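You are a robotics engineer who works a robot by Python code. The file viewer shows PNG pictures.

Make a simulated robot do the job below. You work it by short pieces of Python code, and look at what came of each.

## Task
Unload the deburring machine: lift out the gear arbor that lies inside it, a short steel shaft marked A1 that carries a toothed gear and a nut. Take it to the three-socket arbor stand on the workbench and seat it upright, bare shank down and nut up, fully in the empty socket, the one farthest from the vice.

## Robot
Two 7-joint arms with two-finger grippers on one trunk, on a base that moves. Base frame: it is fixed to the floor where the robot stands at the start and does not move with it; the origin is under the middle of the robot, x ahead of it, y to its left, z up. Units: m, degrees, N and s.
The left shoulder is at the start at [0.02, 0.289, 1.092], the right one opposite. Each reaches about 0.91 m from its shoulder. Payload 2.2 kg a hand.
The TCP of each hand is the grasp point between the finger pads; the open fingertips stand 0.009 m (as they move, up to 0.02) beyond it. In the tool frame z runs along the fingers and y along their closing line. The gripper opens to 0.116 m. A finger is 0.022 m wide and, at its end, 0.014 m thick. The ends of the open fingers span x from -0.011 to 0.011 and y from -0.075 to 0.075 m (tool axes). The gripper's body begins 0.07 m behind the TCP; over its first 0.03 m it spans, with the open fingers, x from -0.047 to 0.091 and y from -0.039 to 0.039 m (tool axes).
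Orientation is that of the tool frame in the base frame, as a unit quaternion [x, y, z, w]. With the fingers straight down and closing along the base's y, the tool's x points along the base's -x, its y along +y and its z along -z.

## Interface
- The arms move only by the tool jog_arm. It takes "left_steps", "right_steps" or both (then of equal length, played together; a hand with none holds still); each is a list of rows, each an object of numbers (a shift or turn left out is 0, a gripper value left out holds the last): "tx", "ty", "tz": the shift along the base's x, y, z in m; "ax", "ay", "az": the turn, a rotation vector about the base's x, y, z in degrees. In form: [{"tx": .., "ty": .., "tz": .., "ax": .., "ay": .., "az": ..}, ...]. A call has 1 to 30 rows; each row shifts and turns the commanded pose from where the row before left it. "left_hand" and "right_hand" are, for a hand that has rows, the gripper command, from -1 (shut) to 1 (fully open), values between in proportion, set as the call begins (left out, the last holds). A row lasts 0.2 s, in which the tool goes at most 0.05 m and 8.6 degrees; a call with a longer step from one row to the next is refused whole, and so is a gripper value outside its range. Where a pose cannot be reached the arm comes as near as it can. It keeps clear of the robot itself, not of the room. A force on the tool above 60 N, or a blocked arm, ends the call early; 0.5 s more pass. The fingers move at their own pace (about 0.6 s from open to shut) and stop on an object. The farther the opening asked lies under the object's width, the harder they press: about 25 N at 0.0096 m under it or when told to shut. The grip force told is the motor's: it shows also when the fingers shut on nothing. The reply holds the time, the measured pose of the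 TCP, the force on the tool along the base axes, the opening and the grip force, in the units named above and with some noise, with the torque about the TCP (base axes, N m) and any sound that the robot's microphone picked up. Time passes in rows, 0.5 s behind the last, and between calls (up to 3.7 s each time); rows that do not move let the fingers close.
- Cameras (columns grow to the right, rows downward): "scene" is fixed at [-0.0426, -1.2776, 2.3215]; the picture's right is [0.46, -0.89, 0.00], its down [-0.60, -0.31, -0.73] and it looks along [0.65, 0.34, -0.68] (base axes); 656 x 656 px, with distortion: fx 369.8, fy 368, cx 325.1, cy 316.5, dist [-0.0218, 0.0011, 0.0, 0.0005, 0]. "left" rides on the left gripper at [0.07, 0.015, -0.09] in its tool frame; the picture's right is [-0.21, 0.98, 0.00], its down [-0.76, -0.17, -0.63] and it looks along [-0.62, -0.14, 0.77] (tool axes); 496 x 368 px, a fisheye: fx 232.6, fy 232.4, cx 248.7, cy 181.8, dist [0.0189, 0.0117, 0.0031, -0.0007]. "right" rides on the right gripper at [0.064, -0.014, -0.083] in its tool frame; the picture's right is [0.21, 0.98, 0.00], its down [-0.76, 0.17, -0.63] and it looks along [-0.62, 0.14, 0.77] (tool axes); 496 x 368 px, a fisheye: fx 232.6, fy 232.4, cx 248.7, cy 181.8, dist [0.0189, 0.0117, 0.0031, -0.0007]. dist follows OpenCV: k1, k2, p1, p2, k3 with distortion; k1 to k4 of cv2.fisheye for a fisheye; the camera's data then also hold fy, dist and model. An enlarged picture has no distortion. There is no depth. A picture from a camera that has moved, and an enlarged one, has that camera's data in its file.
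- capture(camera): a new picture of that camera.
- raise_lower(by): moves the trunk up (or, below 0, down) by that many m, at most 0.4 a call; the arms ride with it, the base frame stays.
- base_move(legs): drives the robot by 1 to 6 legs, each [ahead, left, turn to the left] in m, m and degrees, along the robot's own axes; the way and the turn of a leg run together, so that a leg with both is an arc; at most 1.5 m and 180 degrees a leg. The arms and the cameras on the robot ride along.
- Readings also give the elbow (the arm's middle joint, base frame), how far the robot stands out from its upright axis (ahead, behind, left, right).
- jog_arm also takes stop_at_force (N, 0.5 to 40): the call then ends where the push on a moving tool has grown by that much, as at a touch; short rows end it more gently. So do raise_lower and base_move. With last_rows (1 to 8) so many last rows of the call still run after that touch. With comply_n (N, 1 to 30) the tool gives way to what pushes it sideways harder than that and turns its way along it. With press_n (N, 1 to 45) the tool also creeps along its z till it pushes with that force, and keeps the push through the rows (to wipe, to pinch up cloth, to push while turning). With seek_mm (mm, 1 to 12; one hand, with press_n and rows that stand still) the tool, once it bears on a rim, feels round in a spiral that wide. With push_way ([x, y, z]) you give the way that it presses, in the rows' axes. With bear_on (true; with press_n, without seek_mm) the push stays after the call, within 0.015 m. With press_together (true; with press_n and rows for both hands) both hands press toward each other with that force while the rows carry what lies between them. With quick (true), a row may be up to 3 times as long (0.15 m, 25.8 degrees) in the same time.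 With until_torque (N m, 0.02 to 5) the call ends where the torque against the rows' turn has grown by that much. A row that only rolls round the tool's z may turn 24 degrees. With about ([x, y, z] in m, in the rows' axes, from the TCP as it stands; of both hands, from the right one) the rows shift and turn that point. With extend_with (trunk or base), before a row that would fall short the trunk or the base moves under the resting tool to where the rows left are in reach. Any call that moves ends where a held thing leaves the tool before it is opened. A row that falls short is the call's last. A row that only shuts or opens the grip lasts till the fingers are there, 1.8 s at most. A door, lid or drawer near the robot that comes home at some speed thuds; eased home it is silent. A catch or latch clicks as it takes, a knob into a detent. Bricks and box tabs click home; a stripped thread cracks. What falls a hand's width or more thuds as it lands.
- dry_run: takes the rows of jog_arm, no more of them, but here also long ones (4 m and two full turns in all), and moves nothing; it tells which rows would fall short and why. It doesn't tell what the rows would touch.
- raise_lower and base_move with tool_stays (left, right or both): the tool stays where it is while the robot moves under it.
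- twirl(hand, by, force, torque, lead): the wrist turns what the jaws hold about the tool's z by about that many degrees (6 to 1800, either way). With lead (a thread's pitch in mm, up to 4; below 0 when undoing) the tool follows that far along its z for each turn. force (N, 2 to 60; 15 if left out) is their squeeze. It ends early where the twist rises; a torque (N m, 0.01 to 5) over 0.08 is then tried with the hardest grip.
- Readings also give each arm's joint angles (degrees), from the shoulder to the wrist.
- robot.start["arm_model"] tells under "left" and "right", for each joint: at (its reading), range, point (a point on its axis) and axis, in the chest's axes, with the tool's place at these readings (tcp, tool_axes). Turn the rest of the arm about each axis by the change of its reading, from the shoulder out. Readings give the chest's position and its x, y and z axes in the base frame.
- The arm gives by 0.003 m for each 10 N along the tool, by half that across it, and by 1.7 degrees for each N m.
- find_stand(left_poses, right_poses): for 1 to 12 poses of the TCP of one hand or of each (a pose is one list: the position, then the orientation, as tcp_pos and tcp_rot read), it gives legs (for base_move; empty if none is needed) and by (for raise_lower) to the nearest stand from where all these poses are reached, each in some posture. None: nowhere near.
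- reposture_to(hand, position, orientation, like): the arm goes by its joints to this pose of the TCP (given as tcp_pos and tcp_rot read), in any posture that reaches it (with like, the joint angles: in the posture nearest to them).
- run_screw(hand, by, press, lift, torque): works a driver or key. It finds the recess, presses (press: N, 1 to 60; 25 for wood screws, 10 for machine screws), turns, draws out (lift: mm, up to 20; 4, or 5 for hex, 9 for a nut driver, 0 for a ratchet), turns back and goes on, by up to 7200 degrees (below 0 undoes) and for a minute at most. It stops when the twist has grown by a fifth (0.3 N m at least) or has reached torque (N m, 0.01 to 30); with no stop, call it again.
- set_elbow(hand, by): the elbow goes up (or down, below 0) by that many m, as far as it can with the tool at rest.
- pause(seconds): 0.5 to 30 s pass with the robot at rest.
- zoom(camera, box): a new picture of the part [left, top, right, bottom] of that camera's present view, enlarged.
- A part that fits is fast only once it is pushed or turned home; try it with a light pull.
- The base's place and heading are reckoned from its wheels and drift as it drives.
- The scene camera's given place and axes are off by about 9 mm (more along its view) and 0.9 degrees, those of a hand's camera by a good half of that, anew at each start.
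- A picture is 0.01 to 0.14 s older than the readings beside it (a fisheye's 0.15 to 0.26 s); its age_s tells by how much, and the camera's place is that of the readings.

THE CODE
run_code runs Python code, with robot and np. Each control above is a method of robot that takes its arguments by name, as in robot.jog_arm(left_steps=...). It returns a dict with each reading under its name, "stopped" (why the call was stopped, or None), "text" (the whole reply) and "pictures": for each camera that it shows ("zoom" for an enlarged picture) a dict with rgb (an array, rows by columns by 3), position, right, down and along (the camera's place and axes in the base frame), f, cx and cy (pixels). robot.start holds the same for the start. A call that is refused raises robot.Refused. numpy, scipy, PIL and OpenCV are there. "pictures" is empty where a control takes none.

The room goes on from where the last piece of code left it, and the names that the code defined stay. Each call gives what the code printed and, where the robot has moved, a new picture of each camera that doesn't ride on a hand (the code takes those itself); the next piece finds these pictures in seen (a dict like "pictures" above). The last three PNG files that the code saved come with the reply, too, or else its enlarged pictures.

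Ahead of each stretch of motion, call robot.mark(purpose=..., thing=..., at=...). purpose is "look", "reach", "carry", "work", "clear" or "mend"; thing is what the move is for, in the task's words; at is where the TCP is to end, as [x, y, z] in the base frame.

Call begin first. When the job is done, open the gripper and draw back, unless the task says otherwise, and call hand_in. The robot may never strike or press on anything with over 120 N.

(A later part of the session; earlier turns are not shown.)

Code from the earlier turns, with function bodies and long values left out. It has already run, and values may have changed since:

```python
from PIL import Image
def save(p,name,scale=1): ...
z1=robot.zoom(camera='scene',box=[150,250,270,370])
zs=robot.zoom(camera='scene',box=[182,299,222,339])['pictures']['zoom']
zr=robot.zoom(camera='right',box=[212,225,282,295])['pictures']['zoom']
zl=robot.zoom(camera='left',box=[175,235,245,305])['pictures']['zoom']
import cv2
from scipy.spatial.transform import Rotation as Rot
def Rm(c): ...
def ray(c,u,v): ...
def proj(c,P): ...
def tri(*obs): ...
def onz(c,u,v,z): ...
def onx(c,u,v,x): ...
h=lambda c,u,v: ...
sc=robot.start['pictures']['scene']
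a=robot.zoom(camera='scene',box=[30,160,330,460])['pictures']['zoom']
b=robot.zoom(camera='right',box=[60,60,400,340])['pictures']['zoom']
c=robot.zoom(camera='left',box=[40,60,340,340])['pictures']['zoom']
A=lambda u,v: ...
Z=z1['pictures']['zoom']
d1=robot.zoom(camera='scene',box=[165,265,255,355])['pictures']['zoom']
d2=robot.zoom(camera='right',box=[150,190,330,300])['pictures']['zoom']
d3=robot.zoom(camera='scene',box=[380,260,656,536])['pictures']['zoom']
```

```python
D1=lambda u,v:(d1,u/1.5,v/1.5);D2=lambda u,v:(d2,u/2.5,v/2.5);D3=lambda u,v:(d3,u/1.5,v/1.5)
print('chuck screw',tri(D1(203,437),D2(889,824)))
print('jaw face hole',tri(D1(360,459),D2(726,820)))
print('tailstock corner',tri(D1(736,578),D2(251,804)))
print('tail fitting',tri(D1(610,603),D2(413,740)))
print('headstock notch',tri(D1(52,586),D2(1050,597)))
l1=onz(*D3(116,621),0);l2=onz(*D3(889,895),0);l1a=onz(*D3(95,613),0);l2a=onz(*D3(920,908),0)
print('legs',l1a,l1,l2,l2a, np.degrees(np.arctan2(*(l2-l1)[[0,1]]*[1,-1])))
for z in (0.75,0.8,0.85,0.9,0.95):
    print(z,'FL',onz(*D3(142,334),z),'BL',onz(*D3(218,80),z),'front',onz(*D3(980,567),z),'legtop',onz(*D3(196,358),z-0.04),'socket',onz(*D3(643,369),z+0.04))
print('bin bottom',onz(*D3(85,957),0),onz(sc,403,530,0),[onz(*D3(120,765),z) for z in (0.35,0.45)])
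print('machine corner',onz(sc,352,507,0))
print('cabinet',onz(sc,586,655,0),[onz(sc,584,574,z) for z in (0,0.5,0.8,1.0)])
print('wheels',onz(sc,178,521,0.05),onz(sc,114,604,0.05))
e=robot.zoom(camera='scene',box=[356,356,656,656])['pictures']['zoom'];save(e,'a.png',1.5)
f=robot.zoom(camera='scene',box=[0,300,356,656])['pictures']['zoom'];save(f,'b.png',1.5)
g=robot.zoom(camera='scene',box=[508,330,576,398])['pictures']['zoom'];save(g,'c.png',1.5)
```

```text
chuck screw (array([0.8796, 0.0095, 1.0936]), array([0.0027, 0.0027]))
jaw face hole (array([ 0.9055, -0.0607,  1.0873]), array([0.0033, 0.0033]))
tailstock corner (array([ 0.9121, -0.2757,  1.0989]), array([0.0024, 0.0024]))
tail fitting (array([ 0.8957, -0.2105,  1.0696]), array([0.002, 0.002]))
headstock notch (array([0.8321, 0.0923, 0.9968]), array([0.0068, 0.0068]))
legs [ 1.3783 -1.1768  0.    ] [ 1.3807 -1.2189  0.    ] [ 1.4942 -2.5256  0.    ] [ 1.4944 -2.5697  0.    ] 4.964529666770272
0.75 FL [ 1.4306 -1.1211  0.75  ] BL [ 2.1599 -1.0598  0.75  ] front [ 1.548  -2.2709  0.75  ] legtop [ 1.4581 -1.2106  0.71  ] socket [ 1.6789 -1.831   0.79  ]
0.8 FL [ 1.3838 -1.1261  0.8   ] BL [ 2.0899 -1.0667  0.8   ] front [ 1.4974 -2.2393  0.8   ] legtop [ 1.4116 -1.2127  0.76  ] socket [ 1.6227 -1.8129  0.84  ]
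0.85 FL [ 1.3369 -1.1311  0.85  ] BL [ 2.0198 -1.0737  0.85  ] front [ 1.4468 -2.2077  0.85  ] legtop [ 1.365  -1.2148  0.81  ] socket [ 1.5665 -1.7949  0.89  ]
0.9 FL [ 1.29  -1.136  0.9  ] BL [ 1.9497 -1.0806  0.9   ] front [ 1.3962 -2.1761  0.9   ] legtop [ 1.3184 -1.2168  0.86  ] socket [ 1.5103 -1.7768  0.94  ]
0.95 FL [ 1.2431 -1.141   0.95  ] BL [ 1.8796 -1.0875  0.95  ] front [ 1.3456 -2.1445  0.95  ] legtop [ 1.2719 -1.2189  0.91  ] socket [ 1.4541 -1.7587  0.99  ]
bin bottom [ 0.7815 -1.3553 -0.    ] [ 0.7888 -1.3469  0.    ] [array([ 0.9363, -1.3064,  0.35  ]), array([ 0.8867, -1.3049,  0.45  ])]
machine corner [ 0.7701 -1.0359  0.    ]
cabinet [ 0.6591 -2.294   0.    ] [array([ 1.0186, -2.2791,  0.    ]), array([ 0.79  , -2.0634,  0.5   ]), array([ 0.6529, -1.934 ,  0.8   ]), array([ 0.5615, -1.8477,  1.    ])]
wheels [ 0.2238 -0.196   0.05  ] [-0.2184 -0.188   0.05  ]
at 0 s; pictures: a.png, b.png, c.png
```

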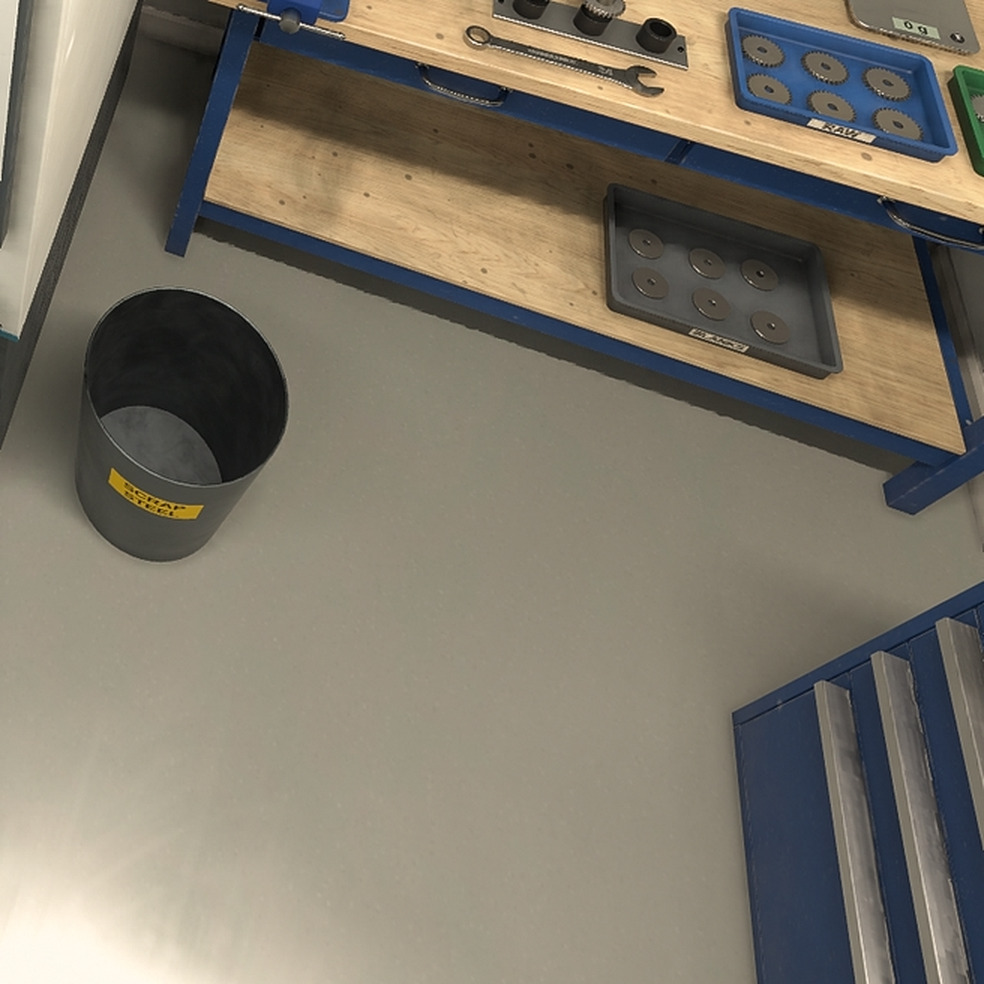

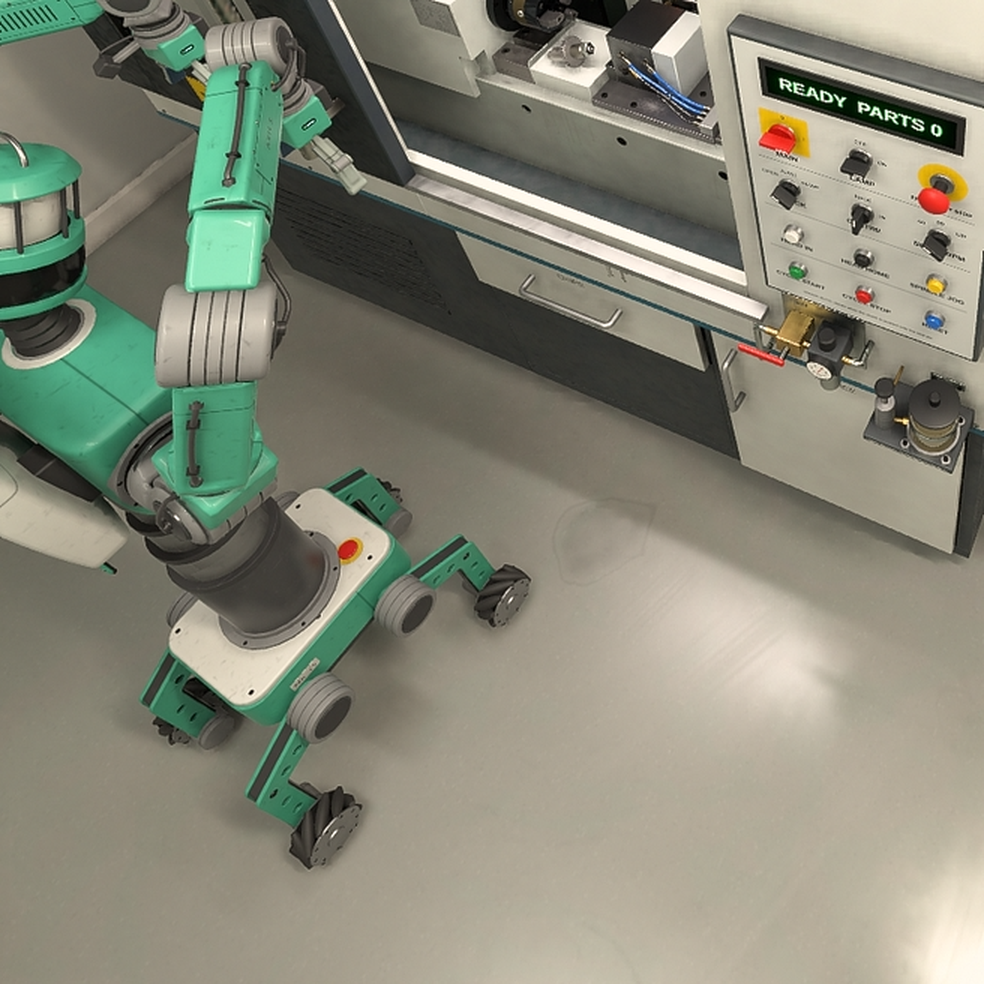

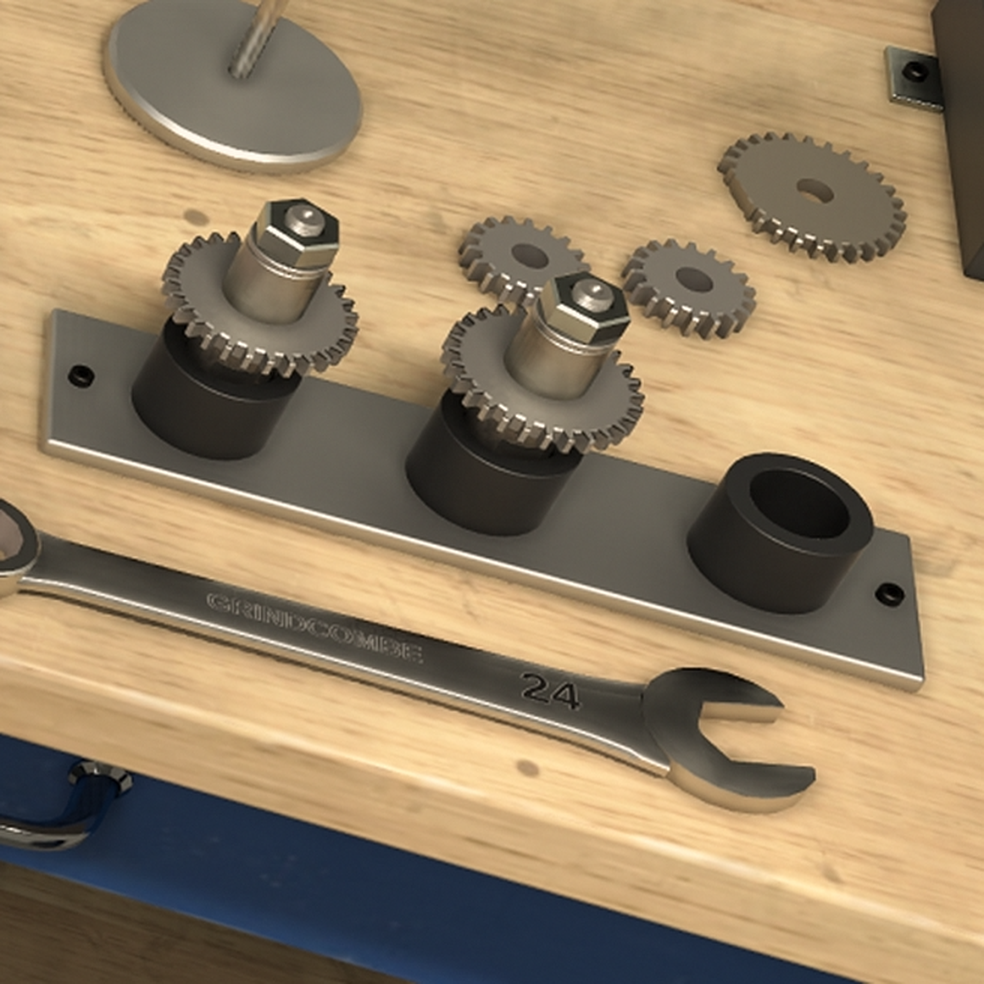

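```python
from scipy.optimize import least_squares
def adj(c,p):
    # p: 3 shift (camera axes) + 3 rotvec (camera axes)
    R0=Rm(c);R=R0@Rot.from_rotvec(p[3:]).as_matrix()
    d=dict(c);d['position']=np.array(c['position'])+R0@p[:3];d['right'],d['down'],d['along']=R.T
    return d
S_,R_,L_=0,1,2
pts=[
 [(S_,zs,430,528),(R_,)+h(zr,229,260),(L_,)+h(zl,197,317)],
 [(S_,zs,107,422),(R_,)+h(zr,800,300),(L_,)+h(zl,721,210)],
 [(S_,zs,516,567),(R_,)+h(zr,144,203),(L_,)+h(zl,163,272)],
 [(S_,zs,627,433),(R_,)+h(zr,16,431),(L_,)+h(zl,125,512)],
 [(S_,zs,49,119),(R_,)+h(zr,943,783)],
 [(R_,)+h(zr,586,510),(L_,)+h(zl,585,470)],
 [(S_,)+A(803,840),(R_,)+h(b,190,320),(L_,)+h(c,240,461)],
 [(S_,)+A(372,684),(R_,)+h(b,747,376),(L_,)+h(c,752,298)],
 [(S_,)+A(776,879),(R_,)+h(b,172,276),(L_,)+h(c,202,431)],
 [(S_,)+D1(226,824),(R_,)+D2(849,412),(L_,)+h(c,704,491)],
 [(S_,)+D1(614,956),(R_,)+D2(423,377),(L_,)+h(c,557,526)],
 [(S_,)+D1(736,578),(R_,)+D2(251,804)],
 [(S_,)+D1(141,588),(R_,)+D2(968,625)],
]
def res(x):
    r=[]
    for i,obs in enumerate(pts):
        P=x[18+3*i:21+3*i]
        for k,cam,u,v in obs:
            o,d=ray(adj(cam,x[6*k:6*k+6]),u,v);w=P-o
            r+=list(np.cross(d,w/np.linalg.norm(w))/(1.2/cam['f']))
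    for k,(st,sr) in enumerate([(0.007,0.009),(0.003,0.005),(0.003,0.005)]):
        r+=list(x[6*k:6*k+3]/st)+list(x[6*k+3:6*k+6]/sr)
    return np.array(r)
x0=np.r_[np.zeros(18),np.concatenate([tri(*[o[1:] for o in obs])[0] for obs in pts])]
sol=least_squares(res,x0,loss='soft_l1');X=sol.x
print(sol.cost,X[:18].reshape(3,6));print(X[18:].reshape(-1,3))
pS,pR,pL=X[:18].reshape(3,6)
zs_,zr_,zl_,d1_,d2_=adj(zs,pS),adj(zr,pR),adj(zl,pL),adj(d1,pS),adj(d2,pR)
N=tri((zs_,445,312),h(zr_,281,581));S=tri(h(zr_,686,421),h(zl_,690,348));print(N,S)
N=N[0];S=S[0];u=(N-S)/np.linalg.norm(N-S);print(u,np.linalg.norm(N-S))
from PIL import ImageDraw
def circ(C,n,r,k=48):
    n=n/np.linalg.norm(n);a=np.cross(n,[0.3,0.2,1]);a/=np.linalg.norm(a);b=np.cross(n,a)
    t=np.linspace(0,2*np.pi,k);return C+r*(np.outer(np.cos(t),a)+np.outer(np.sin(t),b))
def overlay(c,curves,name,scale=1.5,col=(255,0,0)):
    im=Image.fromarray(c['rgb']);im=im.resize((int(im.width*scale),int(im.height*scale)),Image.LANCZOS);dr=ImageDraw.Draw(im)
    for cv in curves:
        p=(proj(c,cv)+0.5)*scale-0.5;dr.line([tuple(q) for q in p],fill=col,width=1)
    im.save(name)
prof=[(0,.009),(.012,.009),(.012,.0135),(.049,.0135),(.049,.031),(.056,.031),(.056,.013),(.083,.013),(.086,.0135),(.096,.0135),(.1,.006)]
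def arb(S,u): return [circ(S+s*u,u,r) for s,r in prof]
ex=np.array([np.cos(np.radians(5)),np.sin(np.radians(5)),0]);ey=np.array([-ex[1],ex[0],0]);ez=np.array([0,0,1.])
M=np.c_[ex,ey,ez]
def onplane(c,u_,v_,P,n):
    o,d=ray(c,u_,v_);return o+d*((P-o)@n)/(d@n)
J=tri((d1_,360/1.5,459/1.5),(d2_,726/2.5,820/2.5));print('jaw',J);J=J[0]
js=[onplane(d1_,a_/1.5,b_/1.5,J,ey) for a_,b_ in((360,459),(399,371),(422,442))];CC=np.mean(js,0);print(js,CC,CC@M)
T0=X[18:].reshape(-1,3)[11]
for p in((551,525),(696,371),(875,424),(826,613)): print('tail',onz(d1_,p[0]/1.5,p[1]/1.5,T0[2])@M)
print('centre tip',onplane(d1_,657/1.5,405/1.5,CC,ex)@M)
print(X[18:].reshape(-1,3)@M)
overlay(d1_,arb(S,u)+[circ(CC+ey*s,ey,r) for s,r in((0,.042),(.035,.054),(.1,.054),(.135,.078))],'a.png')
overlay(zr_,arb(S,u),'b.png',2);overlay(zl_,arb(S,u),'c.png',2)
```

```text
8.680272205805581 [[-0.0009 -0.0005  0.0012 -0.0009 -0.0007 -0.0086]
 [-0.0003 -0.0016 -0.0071  0.0027 -0.0004 -0.0019]
 [ 0.0013  0.0012  0.0041 -0.0007  0.0054  0.0042]]
[[ 0.8382 -0.1647  1.0073]
 [ 0.8259 -0.0322  1.0066]
 [ 0.852  -0.1845  0.985 ]
 [ 0.8957 -0.205   1.0212]
 [ 0.8702  0.0063  1.0951]
 [ 0.8677 -0.0742  1.0413]
 [ 0.6567 -0.6581  0.8532]
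 [ 0.5736  0.0955  0.8508]
 [ 0.5922 -0.6586  0.8539]
 [ 0.7962 -0.0187  0.9155]
 [ 0.817  -0.2384  0.9163]
 [ 0.9058 -0.2778  1.101 ]
 [ 0.8415  0.0483  1.0042]]
(array([ 0.8882, -0.141 ,  1.0554]), array([0.0002, 0.0002])) (array([ 0.8643, -0.0501,  1.0165]), array([0.0003, 0.0003]))
[ 0.235  -0.8935  0.3826] 0.10167227332573363
jaw (array([ 0.8974, -0.0638,  1.0887]), array([0.0009, 0.0009]))
[array([ 0.8972, -0.0638,  1.0899]), array([ 0.9352, -0.0605,  1.1138]), array([ 0.9366, -0.0604,  1.0687])] [ 0.923  -0.0616  1.0908] [ 0.9141 -0.1418  1.0908]
tail [ 0.8756 -0.259   1.101 ]
tail [ 0.9928 -0.2583  1.101 ]
tail [ 0.9931 -0.3562  1.101 ]
tail [ 0.8749 -0.4044  1.101 ]
centre tip [ 0.9141 -0.3013  1.1562]
[[ 0.8207 -0.2371  1.0073]
 [ 0.8199 -0.1041  1.0066]
 [ 0.8327 -0.2581  0.985 ]
 [ 0.8744 -0.2823  1.0212]
 [ 0.8674 -0.0696  1.0951]
 [ 0.8579 -0.1495  1.0413]
 [ 0.5969 -0.7128  0.8532]
 [ 0.5797  0.0451  0.8508]
 [ 0.5325 -0.7078  0.8539]
 [ 0.7916 -0.088   0.9155]
 [ 0.7931 -0.3087  0.9163]
 [ 0.8782 -0.3557  1.101 ]
 [ 0.8425 -0.0252  1.0042]]
at 0 s; pictures: a.png, b.png, c.png
```

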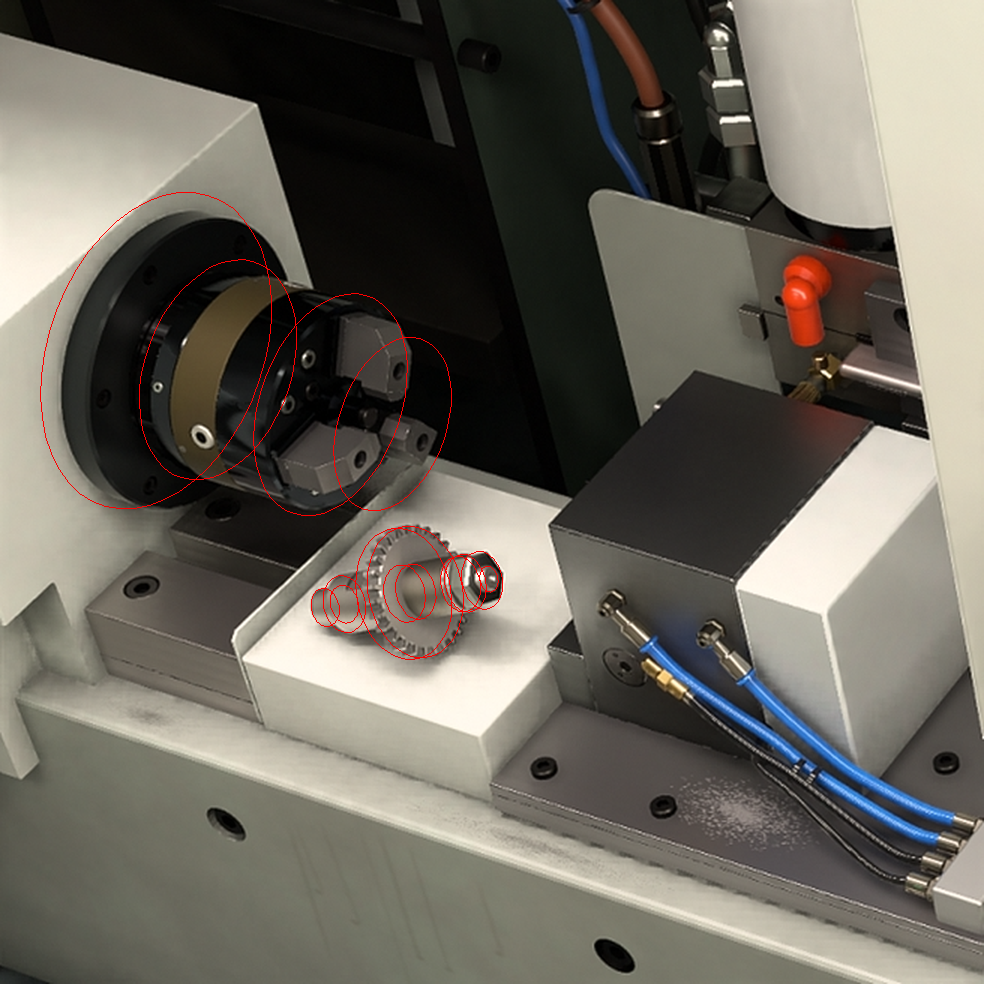

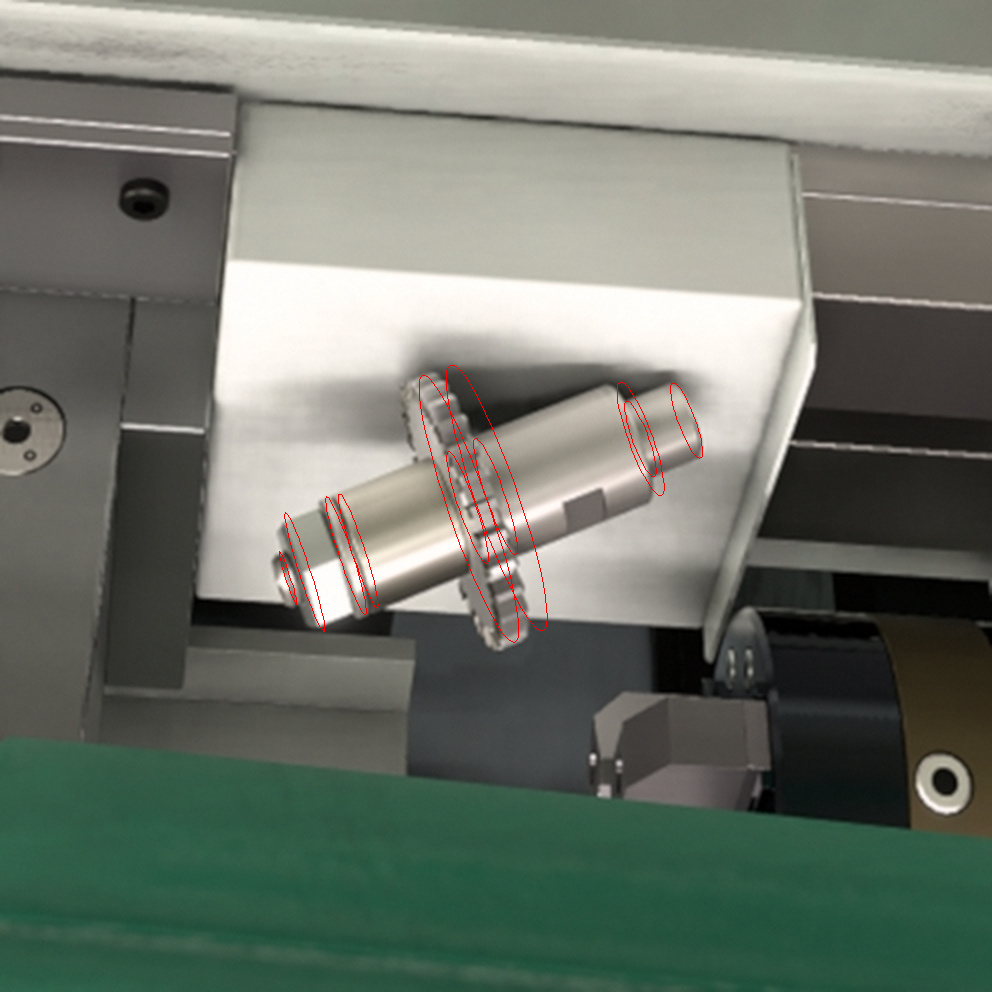

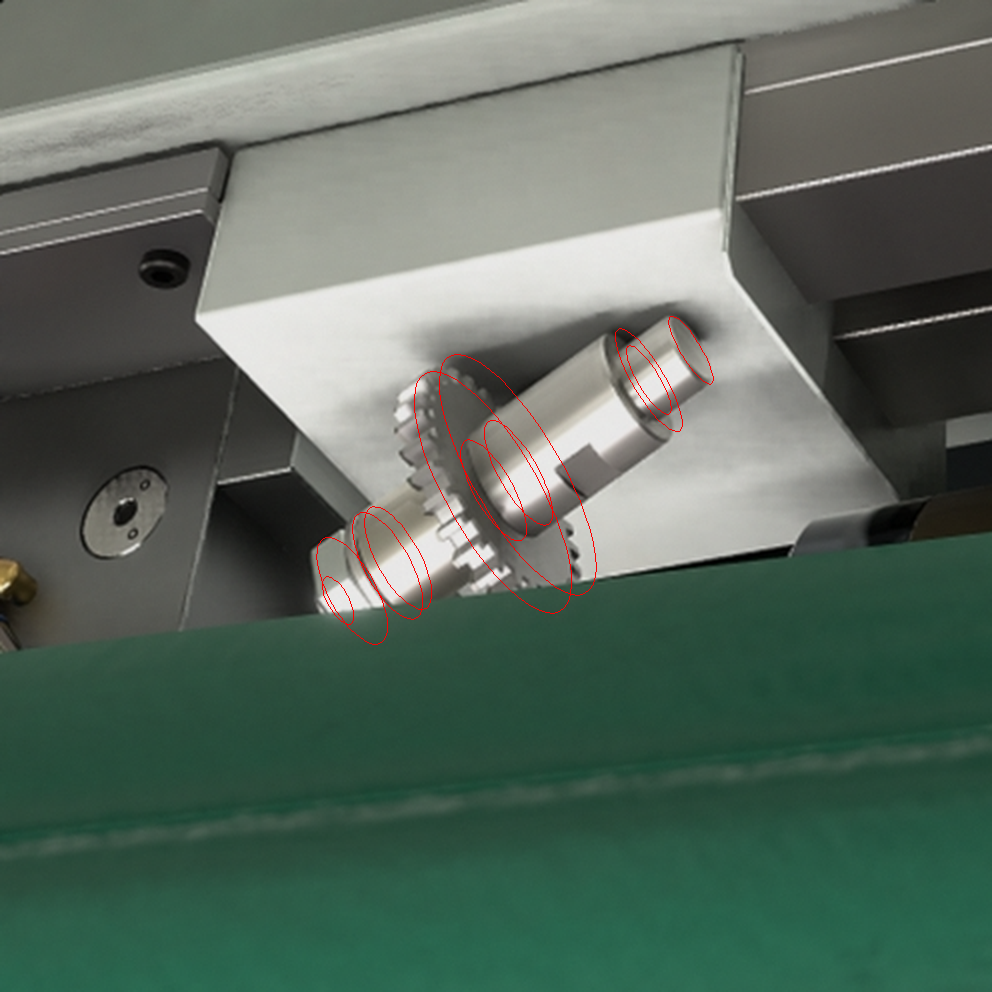

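```python
prof=[(0,.009),(.014,.009),(.014,.0138),(.054,.0138),(.054,.032),(.060,.032),(.060,.0135),(.084,.0135),(.087,.0135),(.097,.0135),(.101,.006)]
def sdbox(P,lo,hi):
    lo=np.array(lo);hi=np.array(hi);q=np.abs(P-(lo+hi)/2)-(hi-lo)/2
    return np.linalg.norm(np.maximum(q,0),axis=1)+np.minimum(q.max(1),0)
def sdcyl(P,y0,y1,r,cx=0.918,cz=1.089):
    q=np.c_[np.hypot(P[:,0]-cx,P[:,2]-cz)-r,np.abs(P[:,1]-(y0+y1)/2)-(y1-y0)/2]
    return np.linalg.norm(np.maximum(q,0),axis=1)+np.minimum(q.max(1),0)
def env(P):
    P=P@M
    return dict(tray=sdbox(P,[.82,-.237,.9],[.98,-.10,1.007]).min(),tail=sdbox(P,[.875,-.405,.9],[.995,-.258,1.102]).min(),
      hose=sdbox(P,[.85,-.45,.9],[.88,-.28,1.08]).min(),jaw=sdcyl(P,-.142,-.105,.043).min(),chuck=sdcyl(P,-.107,0,.052).min(),
      head=sdbox(P,[.78,0.0,.9],[1.05,.4,1.17]).min())
def boxpts(lo,hi,n=9):
    g=np.stack(np.meshgrid(*[np.linspace(l,h_,n) for l,h_ in zip(lo,hi)]),-1).reshape(-1,3);return g
def handpts(w):
    return np.vstack([boxpts([-.011,w/2,-.02],[.011,w/2+.014,.019],4),boxpts([-.011,-w/2-.014,-.02],[.011,-w/2,.019],4),
      boxpts([-.014,-w/2-.022,-.07],[.014,w/2+.022,-.02],6),boxpts([-.047,-.039,-.1],[.091,.039,-.07],14),boxpts([-.055,-.05,-.25],[.091,.05,-.1])])
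def graspR(u,th,ph,side=-1):
    up=ez-u*u[2];up/=np.linalg.norm(up);fr=np.cross(u,up);fr*=-np.sign(fr[0])
    n=up*np.cos(np.radians(ph))+fr*np.sin(np.radians(ph))
    z=-(u*np.cos(np.radians(th))+n*np.sin(np.radians(th)))
    x=u-z*(u@z);x*=side/np.linalg.norm(x)
    return np.c_[x,np.cross(z,x),z]
def grasp(S,u,th,ph,side=-1,back=.005):
    R=graspR(u,th,ph,side);t=np.radians(th)
    s=.063+(.02-back)*np.cos(t)+.011*np.sin(t)
    return S+s*u-back*R[:,2],R
for side in(-1,1):
  for th in(40,50,60,70,80):
    for ph in(0,15,30,45):
        p,R=grasp(S,u,th,ph,side);e_=env(p+handpts(.05)@R.T)
        print(side,th,ph,{k:round(v*1000) for k,v in e_.items()},-R[:,2].round(2))
```

```text
-1 40 0 {'tray': 23, 'tail': -10, 'hose': 12, 'jaw': 26, 'chuck': 44, 'head': 148} [ 0.12 -0.45  0.89]
-1 40 15 {'tray': 14, 'tail': -8, 'hose': 5, 'jaw': 31, 'chuck': 57, 'head': 151} [-0.04 -0.5   0.87]
-1 40 30 {'tray': 7, 'tail': -7, 'hose': -1, 'jaw': 28, 'chuck': 63, 'head': 157} [-0.18 -0.56  0.81]
-1 40 45 {'tray': 2, 'tail': -5, 'hose': -6, 'jaw': 26, 'chuck': 61, 'head': 166} [-0.3  -0.63  0.71]
-1 50 0 {'tray': 24, 'tail': 3, 'hose': 26, 'jaw': 13, 'chuck': 24, 'head': 129} [ 0.08 -0.29  0.95]
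-1 50 15 {'tray': 15, 'tail': 3, 'hose': 18, 'jaw': 31, 'chuck': 39, 'head': 132} [-0.11 -0.35  0.93]
-1 50 30 {'tray': 8, 'tail': 4, 'hose': 10, 'jaw': 29, 'chuck': 60, 'head': 138} [-0.28 -0.43  0.86]
-1 50 45 {'tray': 3, 'tail': 6, 'hose': 4, 'jaw': 27, 'chuck': 62, 'head': 147} [-0.43 -0.51  0.75]
-1 60 0 {'tray': 25, 'tail': 14, 'hose': 41, 'jaw': 2, 'chuck': 5, 'head': 112} [ 0.03 -0.13  0.99]
-1 60 15 {'tray': 16, 'tail': 14, 'hose': 33, 'jaw': 22, 'chuck': 23, 'head': 115} [-0.18 -0.19  0.96]
-1 60 30 {'tray': 9, 'tail': 15, 'hose': 25, 'jaw': 30, 'chuck': 47, 'head': 121} [-0.37 -0.28  0.88]
-1 60 45 {'tray': 4, 'tail': 19, 'hose': 19, 'jaw': 27, 'chuck': 62, 'head': 129} [-0.53 -0.38  0.76]
-1 70 0 {'tray': 25, 'tail': 28, 'hose': 56, 'jaw': -6, 'chuck': -10, 'head': 93} [-0.01  0.04  1.  ]
-1 70 15 {'tray': 16, 'tail': 28, 'hose': 48, 'jaw': 14, 'chuck': 11, 'head': 97} [-0.24 -0.03  0.97]
-1 70 30 {'tray': 8, 'tail': 29, 'hose': 41, 'jaw': 28, 'chuck': 35, 'head': 103} [-0.45 -0.12  0.88]
-1 70 45 {'tray': 2, 'tail': 33, 'hose': 35, 'jaw': 27, 'chuck': 58, 'head': 112} [-0.63 -0.23  0.74]
-1 80 0 {'tray': 23, 'tail': 43, 'hose': 67, 'jaw': -14, 'chuck': -21, 'head': 66} [-0.06  0.21  0.98]
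-1 80 15 {'tray': 14, 'tail': 43, 'hose': 63, 'jaw': 8, 'chuck': 1, 'head': 73} [-0.3   0.13  0.95]
-1 80 30 {'tray': 6, 'tail': 45, 'hose': 56, 'jaw': 20, 'chuck': 25, 'head': 81} [-0.52  0.04  0.85]
-1 80 45 {'tray': 0, 'tail': 43, 'hose': 51, 'jaw': 22, 'chuck': 47, 'head': 93} [-0.7  -0.07  0.71]
1 40 0 {'tray': 23, 'tail': -30, 'hose': -8, 'jaw': 36, 'chuck': 70, 'head': 177} [ 0.12 -0.45  0.89]
1 40 15 {'tray': 14, 'tail': -27, 'hose': -13, 'jaw': 31, 'chuck': 66, 'head': 173} [-0.04 -0.5   0.87]
1 40 30 {'tray': 7, 'tail': -26, 'hose': -15, 'jaw': 28, 'chuck': 63, 'head': 170} [-0.18 -0.56  0.81]
1 40 45 {'tray': 2, 'tail': -26, 'hose': -14, 'jaw': 26, 'chuck': 61, 'head': 168} [-0.3  -0.63  0.71]
1 50 0 {'tray': 24, 'tail': -10, 'hose': 12, 'jaw': 29, 'chuck': 64, 'head': 170} [ 0.08 -0.29  0.95]
1 50 15 {'tray': 15, 'tail': -10, 'hose': 2, 'jaw': 32, 'chuck': 66, 'head': 172} [-0.11 -0.35  0.93]
1 50 30 {'tray': 8, 'tail': -11, 'hose': -6, 'jaw': 29, 'chuck': 64, 'head': 171} [-0.28 -0.43  0.86]
1 50 45 {'tray': 3, 'tail': -12, 'hose': -13, 'jaw': 27, 'chuck': 62, 'head': 169} [-0.43 -0.51  0.75]
1 60 0 {'tray': 25, 'tail': 8, 'hose': 30, 'jaw': 13, 'chuck': 46, 'head': 149} [ 0.03 -0.13  0.99]
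1 60 15 {'tray': 16, 'tail': 5, 'hose': 20, 'jaw': 23, 'chuck': 50, 'head': 152} [-0.18 -0.19  0.96]
1 60 30 {'tray': 9, 'tail': 4, 'hose': 11, 'jaw': 30, 'chuck': 61, 'head': 157} [-0.37 -0.28  0.88]
1 60 45 {'tray': 4, 'tail': 4, 'hose': 3, 'jaw': 27, 'chuck': 62, 'head': 166} [-0.53 -0.38  0.76]
1 70 0 {'tray': 25, 'tail': 22, 'hose': 45, 'jaw': -2, 'chuck': 24, 'head': 129} [-0.01  0.04  1.  ]
1 70 15 {'tray': 16, 'tail': 22, 'hose': 37, 'jaw': 14, 'chuck': 35, 'head': 132} [-0.24 -0.03  0.97]
1 70 30 {'tray': 8, 'tail': 21, 'hose': 28, 'jaw': 28, 'chuck': 46, 'head': 137} [-0.45 -0.12  0.88]
1 70 45 {'tray': 2, 'tail': 22, 'hose': 20, 'jaw': 27, 'chuck': 62, 'head': 146} [-0.63 -0.23  0.74]
1 80 0 {'tray': 23, 'tail': 34, 'hose': 59, 'jaw': -14, 'chuck': 4, 'head': 101} [-0.06  0.21  0.98]
1 80 15 {'tray': 14, 'tail': 34, 'hose': 51, 'jaw': 8, 'chuck': 20, 'head': 107} [-0.3   0.13  0.95]
1 80 30 {'tray': 6, 'tail': 36, 'hose': 43, 'jaw': 20, 'chuck': 32, 'head': 115} [-0.52  0.04  0.85]
1 80 45 {'tray': 0, 'tail': 38, 'hose': 36, 'jaw': 22, 'chuck': 51, 'head': 126} [-0.7  -0.07  0.71]
at 0 s; pictures: none, as the robot has not moved
```

```python
zg=robot.zoom(camera='scene',box=[10,270,140,400])['pictures']['zoom']
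st=robot.start
def boxlines(lo,hi):
    import itertools
    L=[]
    for ax in range(3):
        o=[i for i in range(3) if i!=ax]
        for a_,b_ in itertools.product((lo[o[0]],hi[o[0]]),(lo[o[1]],hi[o[1]])):
            p=np.zeros((2,3));p[:,o[0]]=a_;p[:,o[1]]=b_;p[:,ax]=lo[ax],hi[ax];L.append(p)
    return L
cv_=[]
for hd in('left','right'):
    p=np.array(st[hd+'_tcp_pos']);R=Rot.from_quat(st[hd+'_tcp_rot']).as_matrix()
    cv_+=[p+l@R.T for l in boxlines([-.047,-.039,-.1],[.091,.039,-.07])+boxlines([-.011,-.075,0.008],[.011,.075,.009])]
overlay(adj(zg,pS),cv_,'a.png')
AM=st['arm_model']
def fk(hd,q):
    m=AM[hd];R=np.eye(3);t=np.zeros(3);P=[]
    for i in range(7):
        p=np.array(m['point'][i]);ax=np.array(m['axis'][i]);ax=ax/np.linalg.norm(ax)
        P.append(R@p+t)
        Ri=Rot.from_rotvec(ax*np.radians(q[i]-m['at'][i])).as_matrix()
        t=R@(p-Ri@p)+t;R=R@Ri
    return R@np.array(m['tcp'])+t,R@np.array(m['tool_axes']).T,np.array(P)
def ik(hd,p,R,q0,base,w=1e-4):
    Rb=Rot.from_euler('z',base[2],degrees=True).as_matrix();tb=np.array([base[0]+.003,base[1],base[3] if len(base)>3 else 1.0906])
    pc=Rb.T@(p-tb);Rc=Rb.T@R;rg=np.array(AM[hd]['range'])
    def f(q):
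        a_,b_,_=fk(hd,q);return np.r_[(a_-pc)*3,Rot.from_matrix(b_@Rc.T).as_rotvec(),w*(q-q0)]
    s=least_squares(f,np.clip(q0,rg[:,0]+.1,rg[:,1]-.1),bounds=(rg[:,0],rg[:,1]))
    return s.x,np.linalg.norm(s.fun[:6]),fk(hd,s.x)[2]@Rb.T+tb
from scipy.spatial.transform import Slerp
pG,RG=grasp(S,u,65,22);print(pG,RG)
pPre=pG-0.11*RG[:,2]
for base in([0.10,-0.0,25],[0.12,0.02,30],[0.10,0.05,35]):
    Rb=Rot.from_euler('z',base[2],degrees=True).as_matrix();tb=np.array([base[0],base[1],0])
    p0=Rb@np.array(st['right_tcp_pos'])+tb;R0=Rb@Rot.from_quat(st['right_tcp_rot']).as_matrix()
    print('base',base,'left tcp',Rb@np.array(st['left_tcp_pos'])+tb,'right',p0)
    q=np.array(st['right_joint angles']);sl=Slerp([0,1],Rot.from_matrix([R0,RG]))
    for t in np.linspace(0,1,9):
        q,e_,P=ik('right',p0+(pPre-p0)*t,sl(t).as_matrix(),q,base)
    print(q.round(),round(e_,4),P[3],P[5])
    q,e_,P=ik('right',pG,RG,q,base);print(q.round(),round(e_,4),P[3],P[5])
print(robot.find_stand(right_poses=[list(pG)+list(Rot.from_matrix(RG).as_quat()),list(pPre)+list(Rot.from_matrix(RG).as_quat())])['text'])
print([onz(sc,u_,655,0).round(2) for u_ in (0,100,200,300,400,500,580)])
```

```text
[ 0.8814 -0.1218  1.0515] [[-0.4042  0.8602  0.3108]
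 [ 0.9145  0.3744  0.1531]
 [ 0.0153  0.3461 -0.9381]]
base [0.1, -0.0, 25] left tcp [0.393  0.2725 1.2701] right [ 0.4994 -0.0397  1.3176]
[150.  28.  16.  71. -33. -64.  96.] 0.0 [ 0.4807 -0.3208  1.3586] [ 0.7827 -0.1704  1.3495]
[139.  28.  16.  71. -34. -53.  97.] 0.0 [ 0.5223 -0.3015  1.319 ] [ 0.8168 -0.1535  1.2464]
base [0.12, 0.02, 30] left tcp [0.3881 0.317  1.2701] right [0.5214 0.0152 1.3176]
[161.  37.  11.  83. -42. -64. 102.] 0.0 [ 0.4945 -0.3456  1.3614] [ 0.7827 -0.1703  1.3495]
[150.  38.  11.  84. -45. -52. 103.] 0.0 [ 0.5386 -0.3253  1.3298] [ 0.8168 -0.1535  1.2464]
base [0.1, 0.05, 35] left tcp [0.3412 0.3693 1.2701] right [0.5002 0.0802 1.3176]
[166.  55.  19.  84. -61. -76. 108.] 0.0 [ 0.5146 -0.3687  1.2975] [ 0.7827 -0.1703  1.3495]
[155.  57.  19.  85. -65. -64. 109.] 0.0 [ 0.5469 -0.3548  1.2691] [ 0.8168 -0.1535  1.2464]
legs: [[0.3, 0.0, 0.0]]
by: 0.0
[array([-0.62,  0.15,  0.  ]), array([-0.39, -0.27,  0.  ]), array([-0.17, -0.68,  0.  ]), array([ 0.05, -1.1 ,  0.  ]), array([ 0.27, -1.51,  0.  ]), array([ 0.48, -1.93, -0.  ]), array([ 0.65, -2.27,  0.  ])]
at 0 s; pictures: scene, a.png
```

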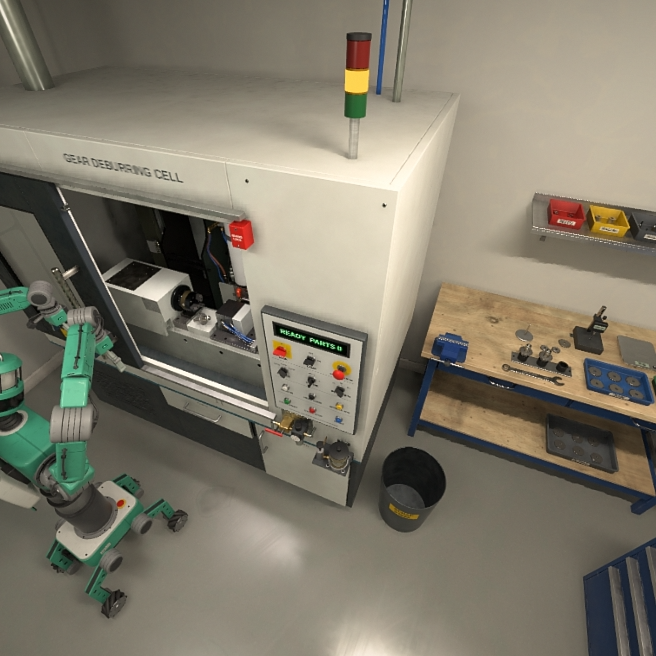

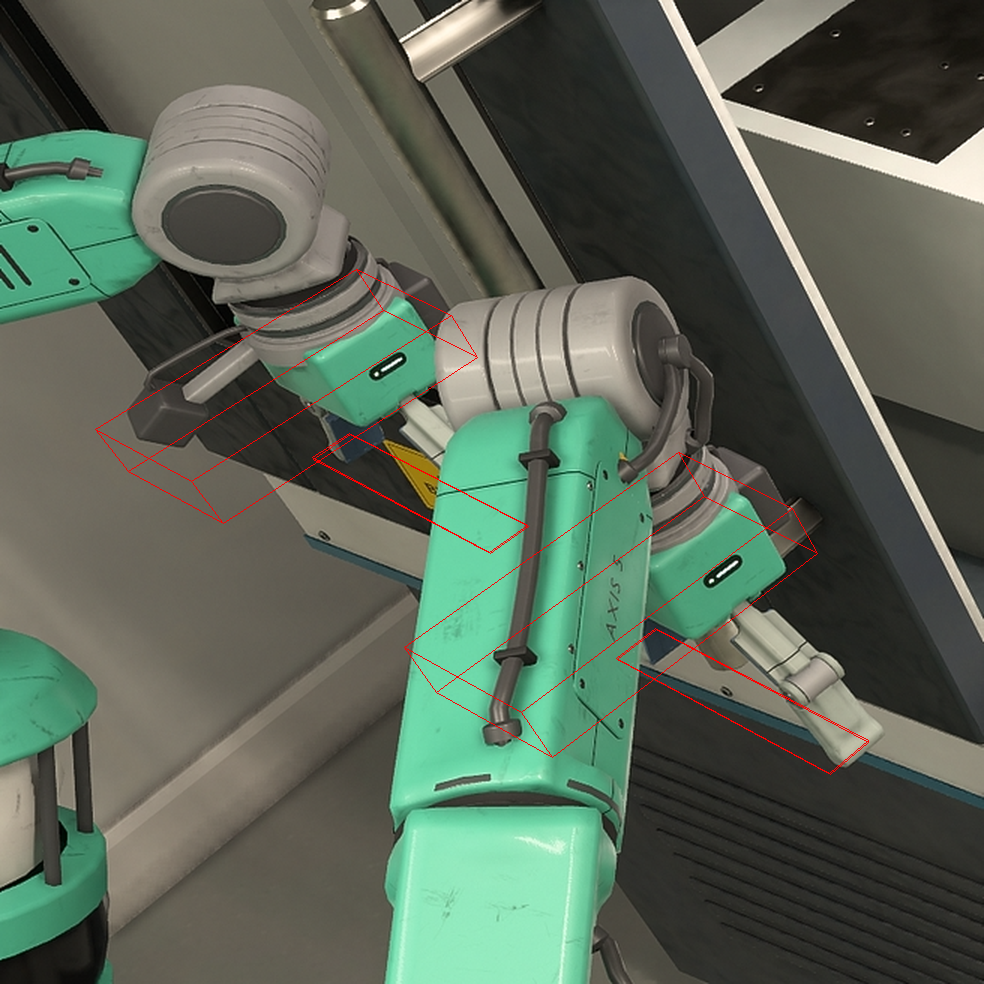

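```python
def leg(b0,b1):
    d=np.array(b1[:2])-np.array(b0[:2]);th=np.radians(b1[2]-b0[2]);a_=np.radians(b0[2])+th/2
    k=1 if abs(th)<1e-6 else (th/2)/np.sin(th/2)
    return [float(k*(np.cos(a_)*d[0]+np.sin(a_)*d[1])),float(k*(-np.sin(a_)*d[0]+np.cos(a_)*d[1])),float(b1[2]-b0[2])]
robot.mark(purpose='reach',thing='gear arbor A1',at=[float(v) for v in pG])
r=robot.base_move(legs=[leg(st['robot x, y, heading'],[0.085,-0.04,27])])
print(r['text'])
def pose(r,hd='right'): return np.array(r[hd+'_tcp_pos']),Rot.from_quat(r[hd+'_tcp_rot']).as_matrix()
def zoomat(cam,P,half):
    c0=robot.capture(camera=cam)['pictures'][cam];x,y=proj(c0,P)[0];H,W=c0['rgb'].shape[:2]
    x=min(max(x,half),W-half);y=min(max(y,half),H-half)
    return c0,robot.zoom(camera=cam,box=[int(x-half),int(y-half),int(x-half)+2*half,int(y-half)+2*half])['pictures']['zoom']
c1,z_1=zoomat('right',S+.05*u,50)
save(c1,'a.png',2);overlay(adj(z_1,pR),arb(S,u),'b.png',2)
```

```text
t: 2.2
left_tcp_pos: [0.37, 0.2363, 1.27]
left_tcp_rot: [-0.227, 0.974, 0.001, -0.001]
left_ft_force: [0.5, -0.2, 0.8]
left_torque: [0.03, -0.02, 0.04]
left_grip_width: 0.1145
left_gripper_force: 0.0
left_joint angles: [168.9, 9.7, 40.6, 86.5, -14.5, -91.1, 39.0]
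left_elbow: [0.0371, 0.3039, 1.4428]
right_tcp_pos: [0.4839, -0.0736, 1.3155]
right_tcp_rot: [-0.227, 0.974, 0.001, -0.001]
right_ft_force: [0.1, 0.6, -1.4]
right_torque: [0.0, 0.0, 0.0]
right_grip_width: 0.1143
right_gripper_force: 0.1
right_joint angles: [169.8, 24.2, 48.9, 88.1, -24.1, -102.6, 43.6]
right_elbow: [0.358, -0.3726, 1.4273]
trunk travel left (down, up): [-0.236, 0.254]
robot x, y, heading: [0.0811, -0.0407, 26.4]
stands out: [0.436, 0.309, 0.405, 0.501]
chest position: [0.085, -0.0439, 1.0912]
chest axes: [[0.8965, 0.443, -0.0025], [-0.443, 0.8965, 0.0008], [0.0026, 0.0004, 1.0]]
at 2 s; pictures: scene, a.png, b.png
```

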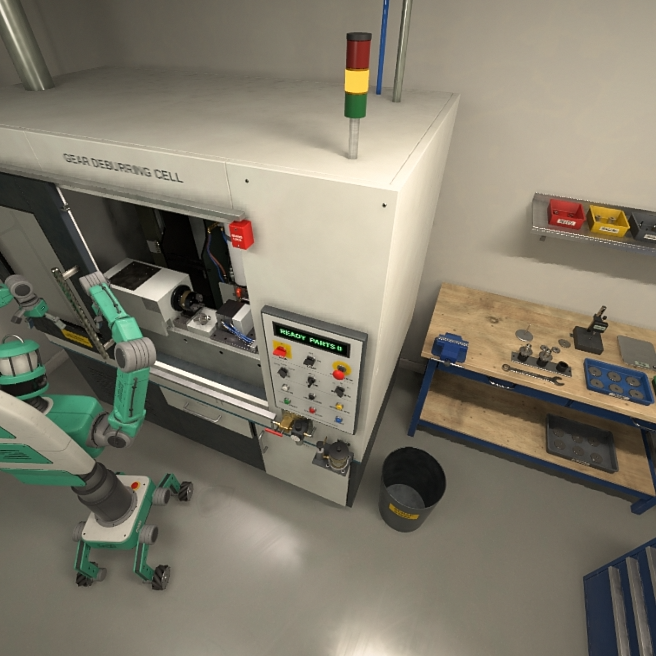

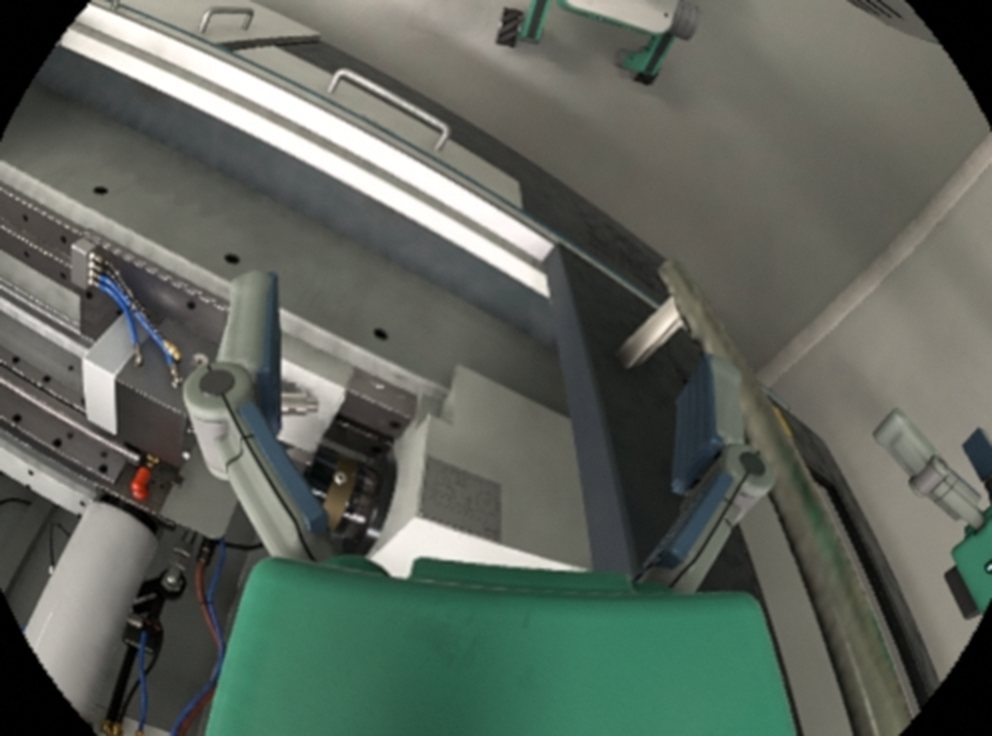

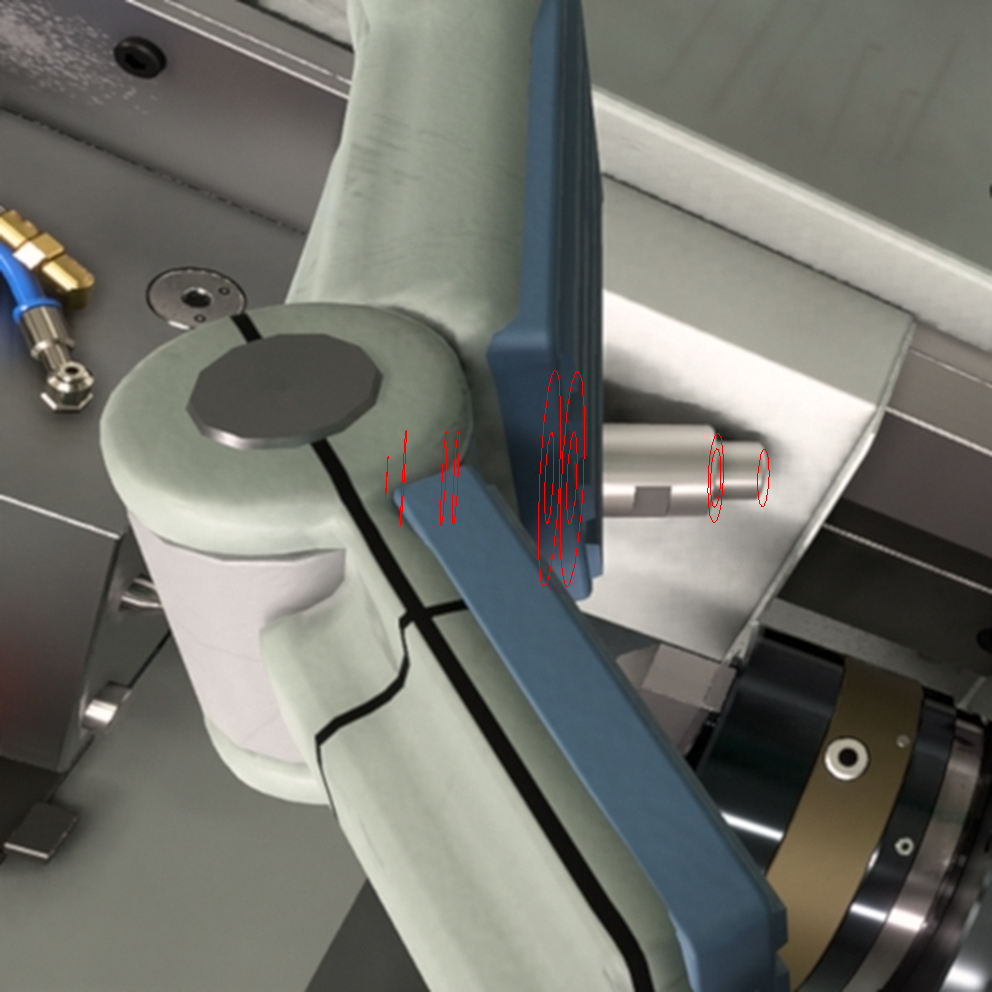

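```python
c1_=adj(c1,pR)
print('nozzle',tri((d1_,805/1.5,338/1.5),h(c1_,146,470)))
print('motor bottom front',tri((d1_,835/1.5,227/1.5),h(c1_,130,508)))
def ease(n):
    t=np.arange(1,n+1)/n
    if n<4: return t
    v=np.minimum(np.minimum(np.arange(1,n+1),np.arange(n,0,-1))/2.5,1);return np.cumsum(v)/v.sum()
def rows_from(P,Rs):
    out=[]
    for i in range(1,len(P)):
        d=P[i]-P[i-1];w=np.degrees(Rot.from_matrix(Rs[i]@Rs[i-1].T).as_rotvec())
        out.append(dict(zip(('tx','ty','tz','ax','ay','az'),map(float,np.r_[d,w]))))
    return out
def path(p0,R0,p1,R1,via=None,vmax=.045,wmax=8,rt=lambda t:t,nmin=1):
    sl=Slerp([0,1],Rot.from_matrix([R0,R1]))
    from math import comb
    cp=[p0]+([] if via is None else list(via))+[p1];k=len(cp)-1
    B=lambda t:sum(comb(k,i)*t**i*(1-t)**(k-i)*np.array(cp[i]) for i in range(k+1))
    for n in range(nmin,200):
        ts=np.r_[0,ease(n)].clip(0,1);P=[B(t) for t in ts];Rs=[sl(float(np.clip(rt(t),0,1))).as_matrix() for t in ts]
        rw=rows_from(P,Rs)
        if all(np.linalg.norm([x['tx'],x['ty'],x['tz']])<=vmax and np.linalg.norm([x['ax'],x['ay'],x['az']])<=wmax for x in rw): return rw,P,Rs
p0,R0=pose(r)
pPre=pG-0.085*RG[:,2]
rw,P,Rs=path(p0,R0,pPre,RG,via=[pG-0.24*RG[:,2]],rt=lambda t:min(1,t/0.9))
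print(len(rw))
for p_,R_m in zip(P,Rs): print(p_,round(min(env(p_+handpts(.055)@R_m.T).values()),3))
print(robot.dry_run(right_steps=rw+rows_from([pPre,pG],[RG,RG]))['text'])
```

```text
nozzle (array([ 1.0407, -0.2154,  1.1146]), array([0.0021, 0.0021]))
motor bottom front (array([ 1.0742, -0.2154,  1.1593]), array([0.0008, 0.0008]))
15
[ 0.4839 -0.0736  1.3155] 0.34
[ 0.5029 -0.0786  1.3131] 0.323
[ 0.5395 -0.0879  1.3077] 0.29
[ 0.5825 -0.0985  1.2999] 0.253
[ 0.6225 -0.1079  1.2909] 0.223
[ 0.6593 -0.1161  1.2807] 0.2
[ 0.6931 -0.1231  1.2693] 0.185
[ 0.7239 -0.1289  1.2567] 0.176
[ 0.7516 -0.1335  1.243 ] 0.165
[ 0.7762 -0.1368  1.228 ] 0.139
[ 0.7978 -0.139   1.2119] 0.116
[ 0.8163 -0.1399  1.1946] 0.095
[ 0.8317 -0.1396  1.1761] 0.074
[ 0.8441 -0.1381  1.1564] 0.058
[ 0.8518 -0.1361  1.1398] 0.047
[ 0.855  -0.1348  1.1312] 0.043
every row is in reach
at 2 s; pictures: scene
```

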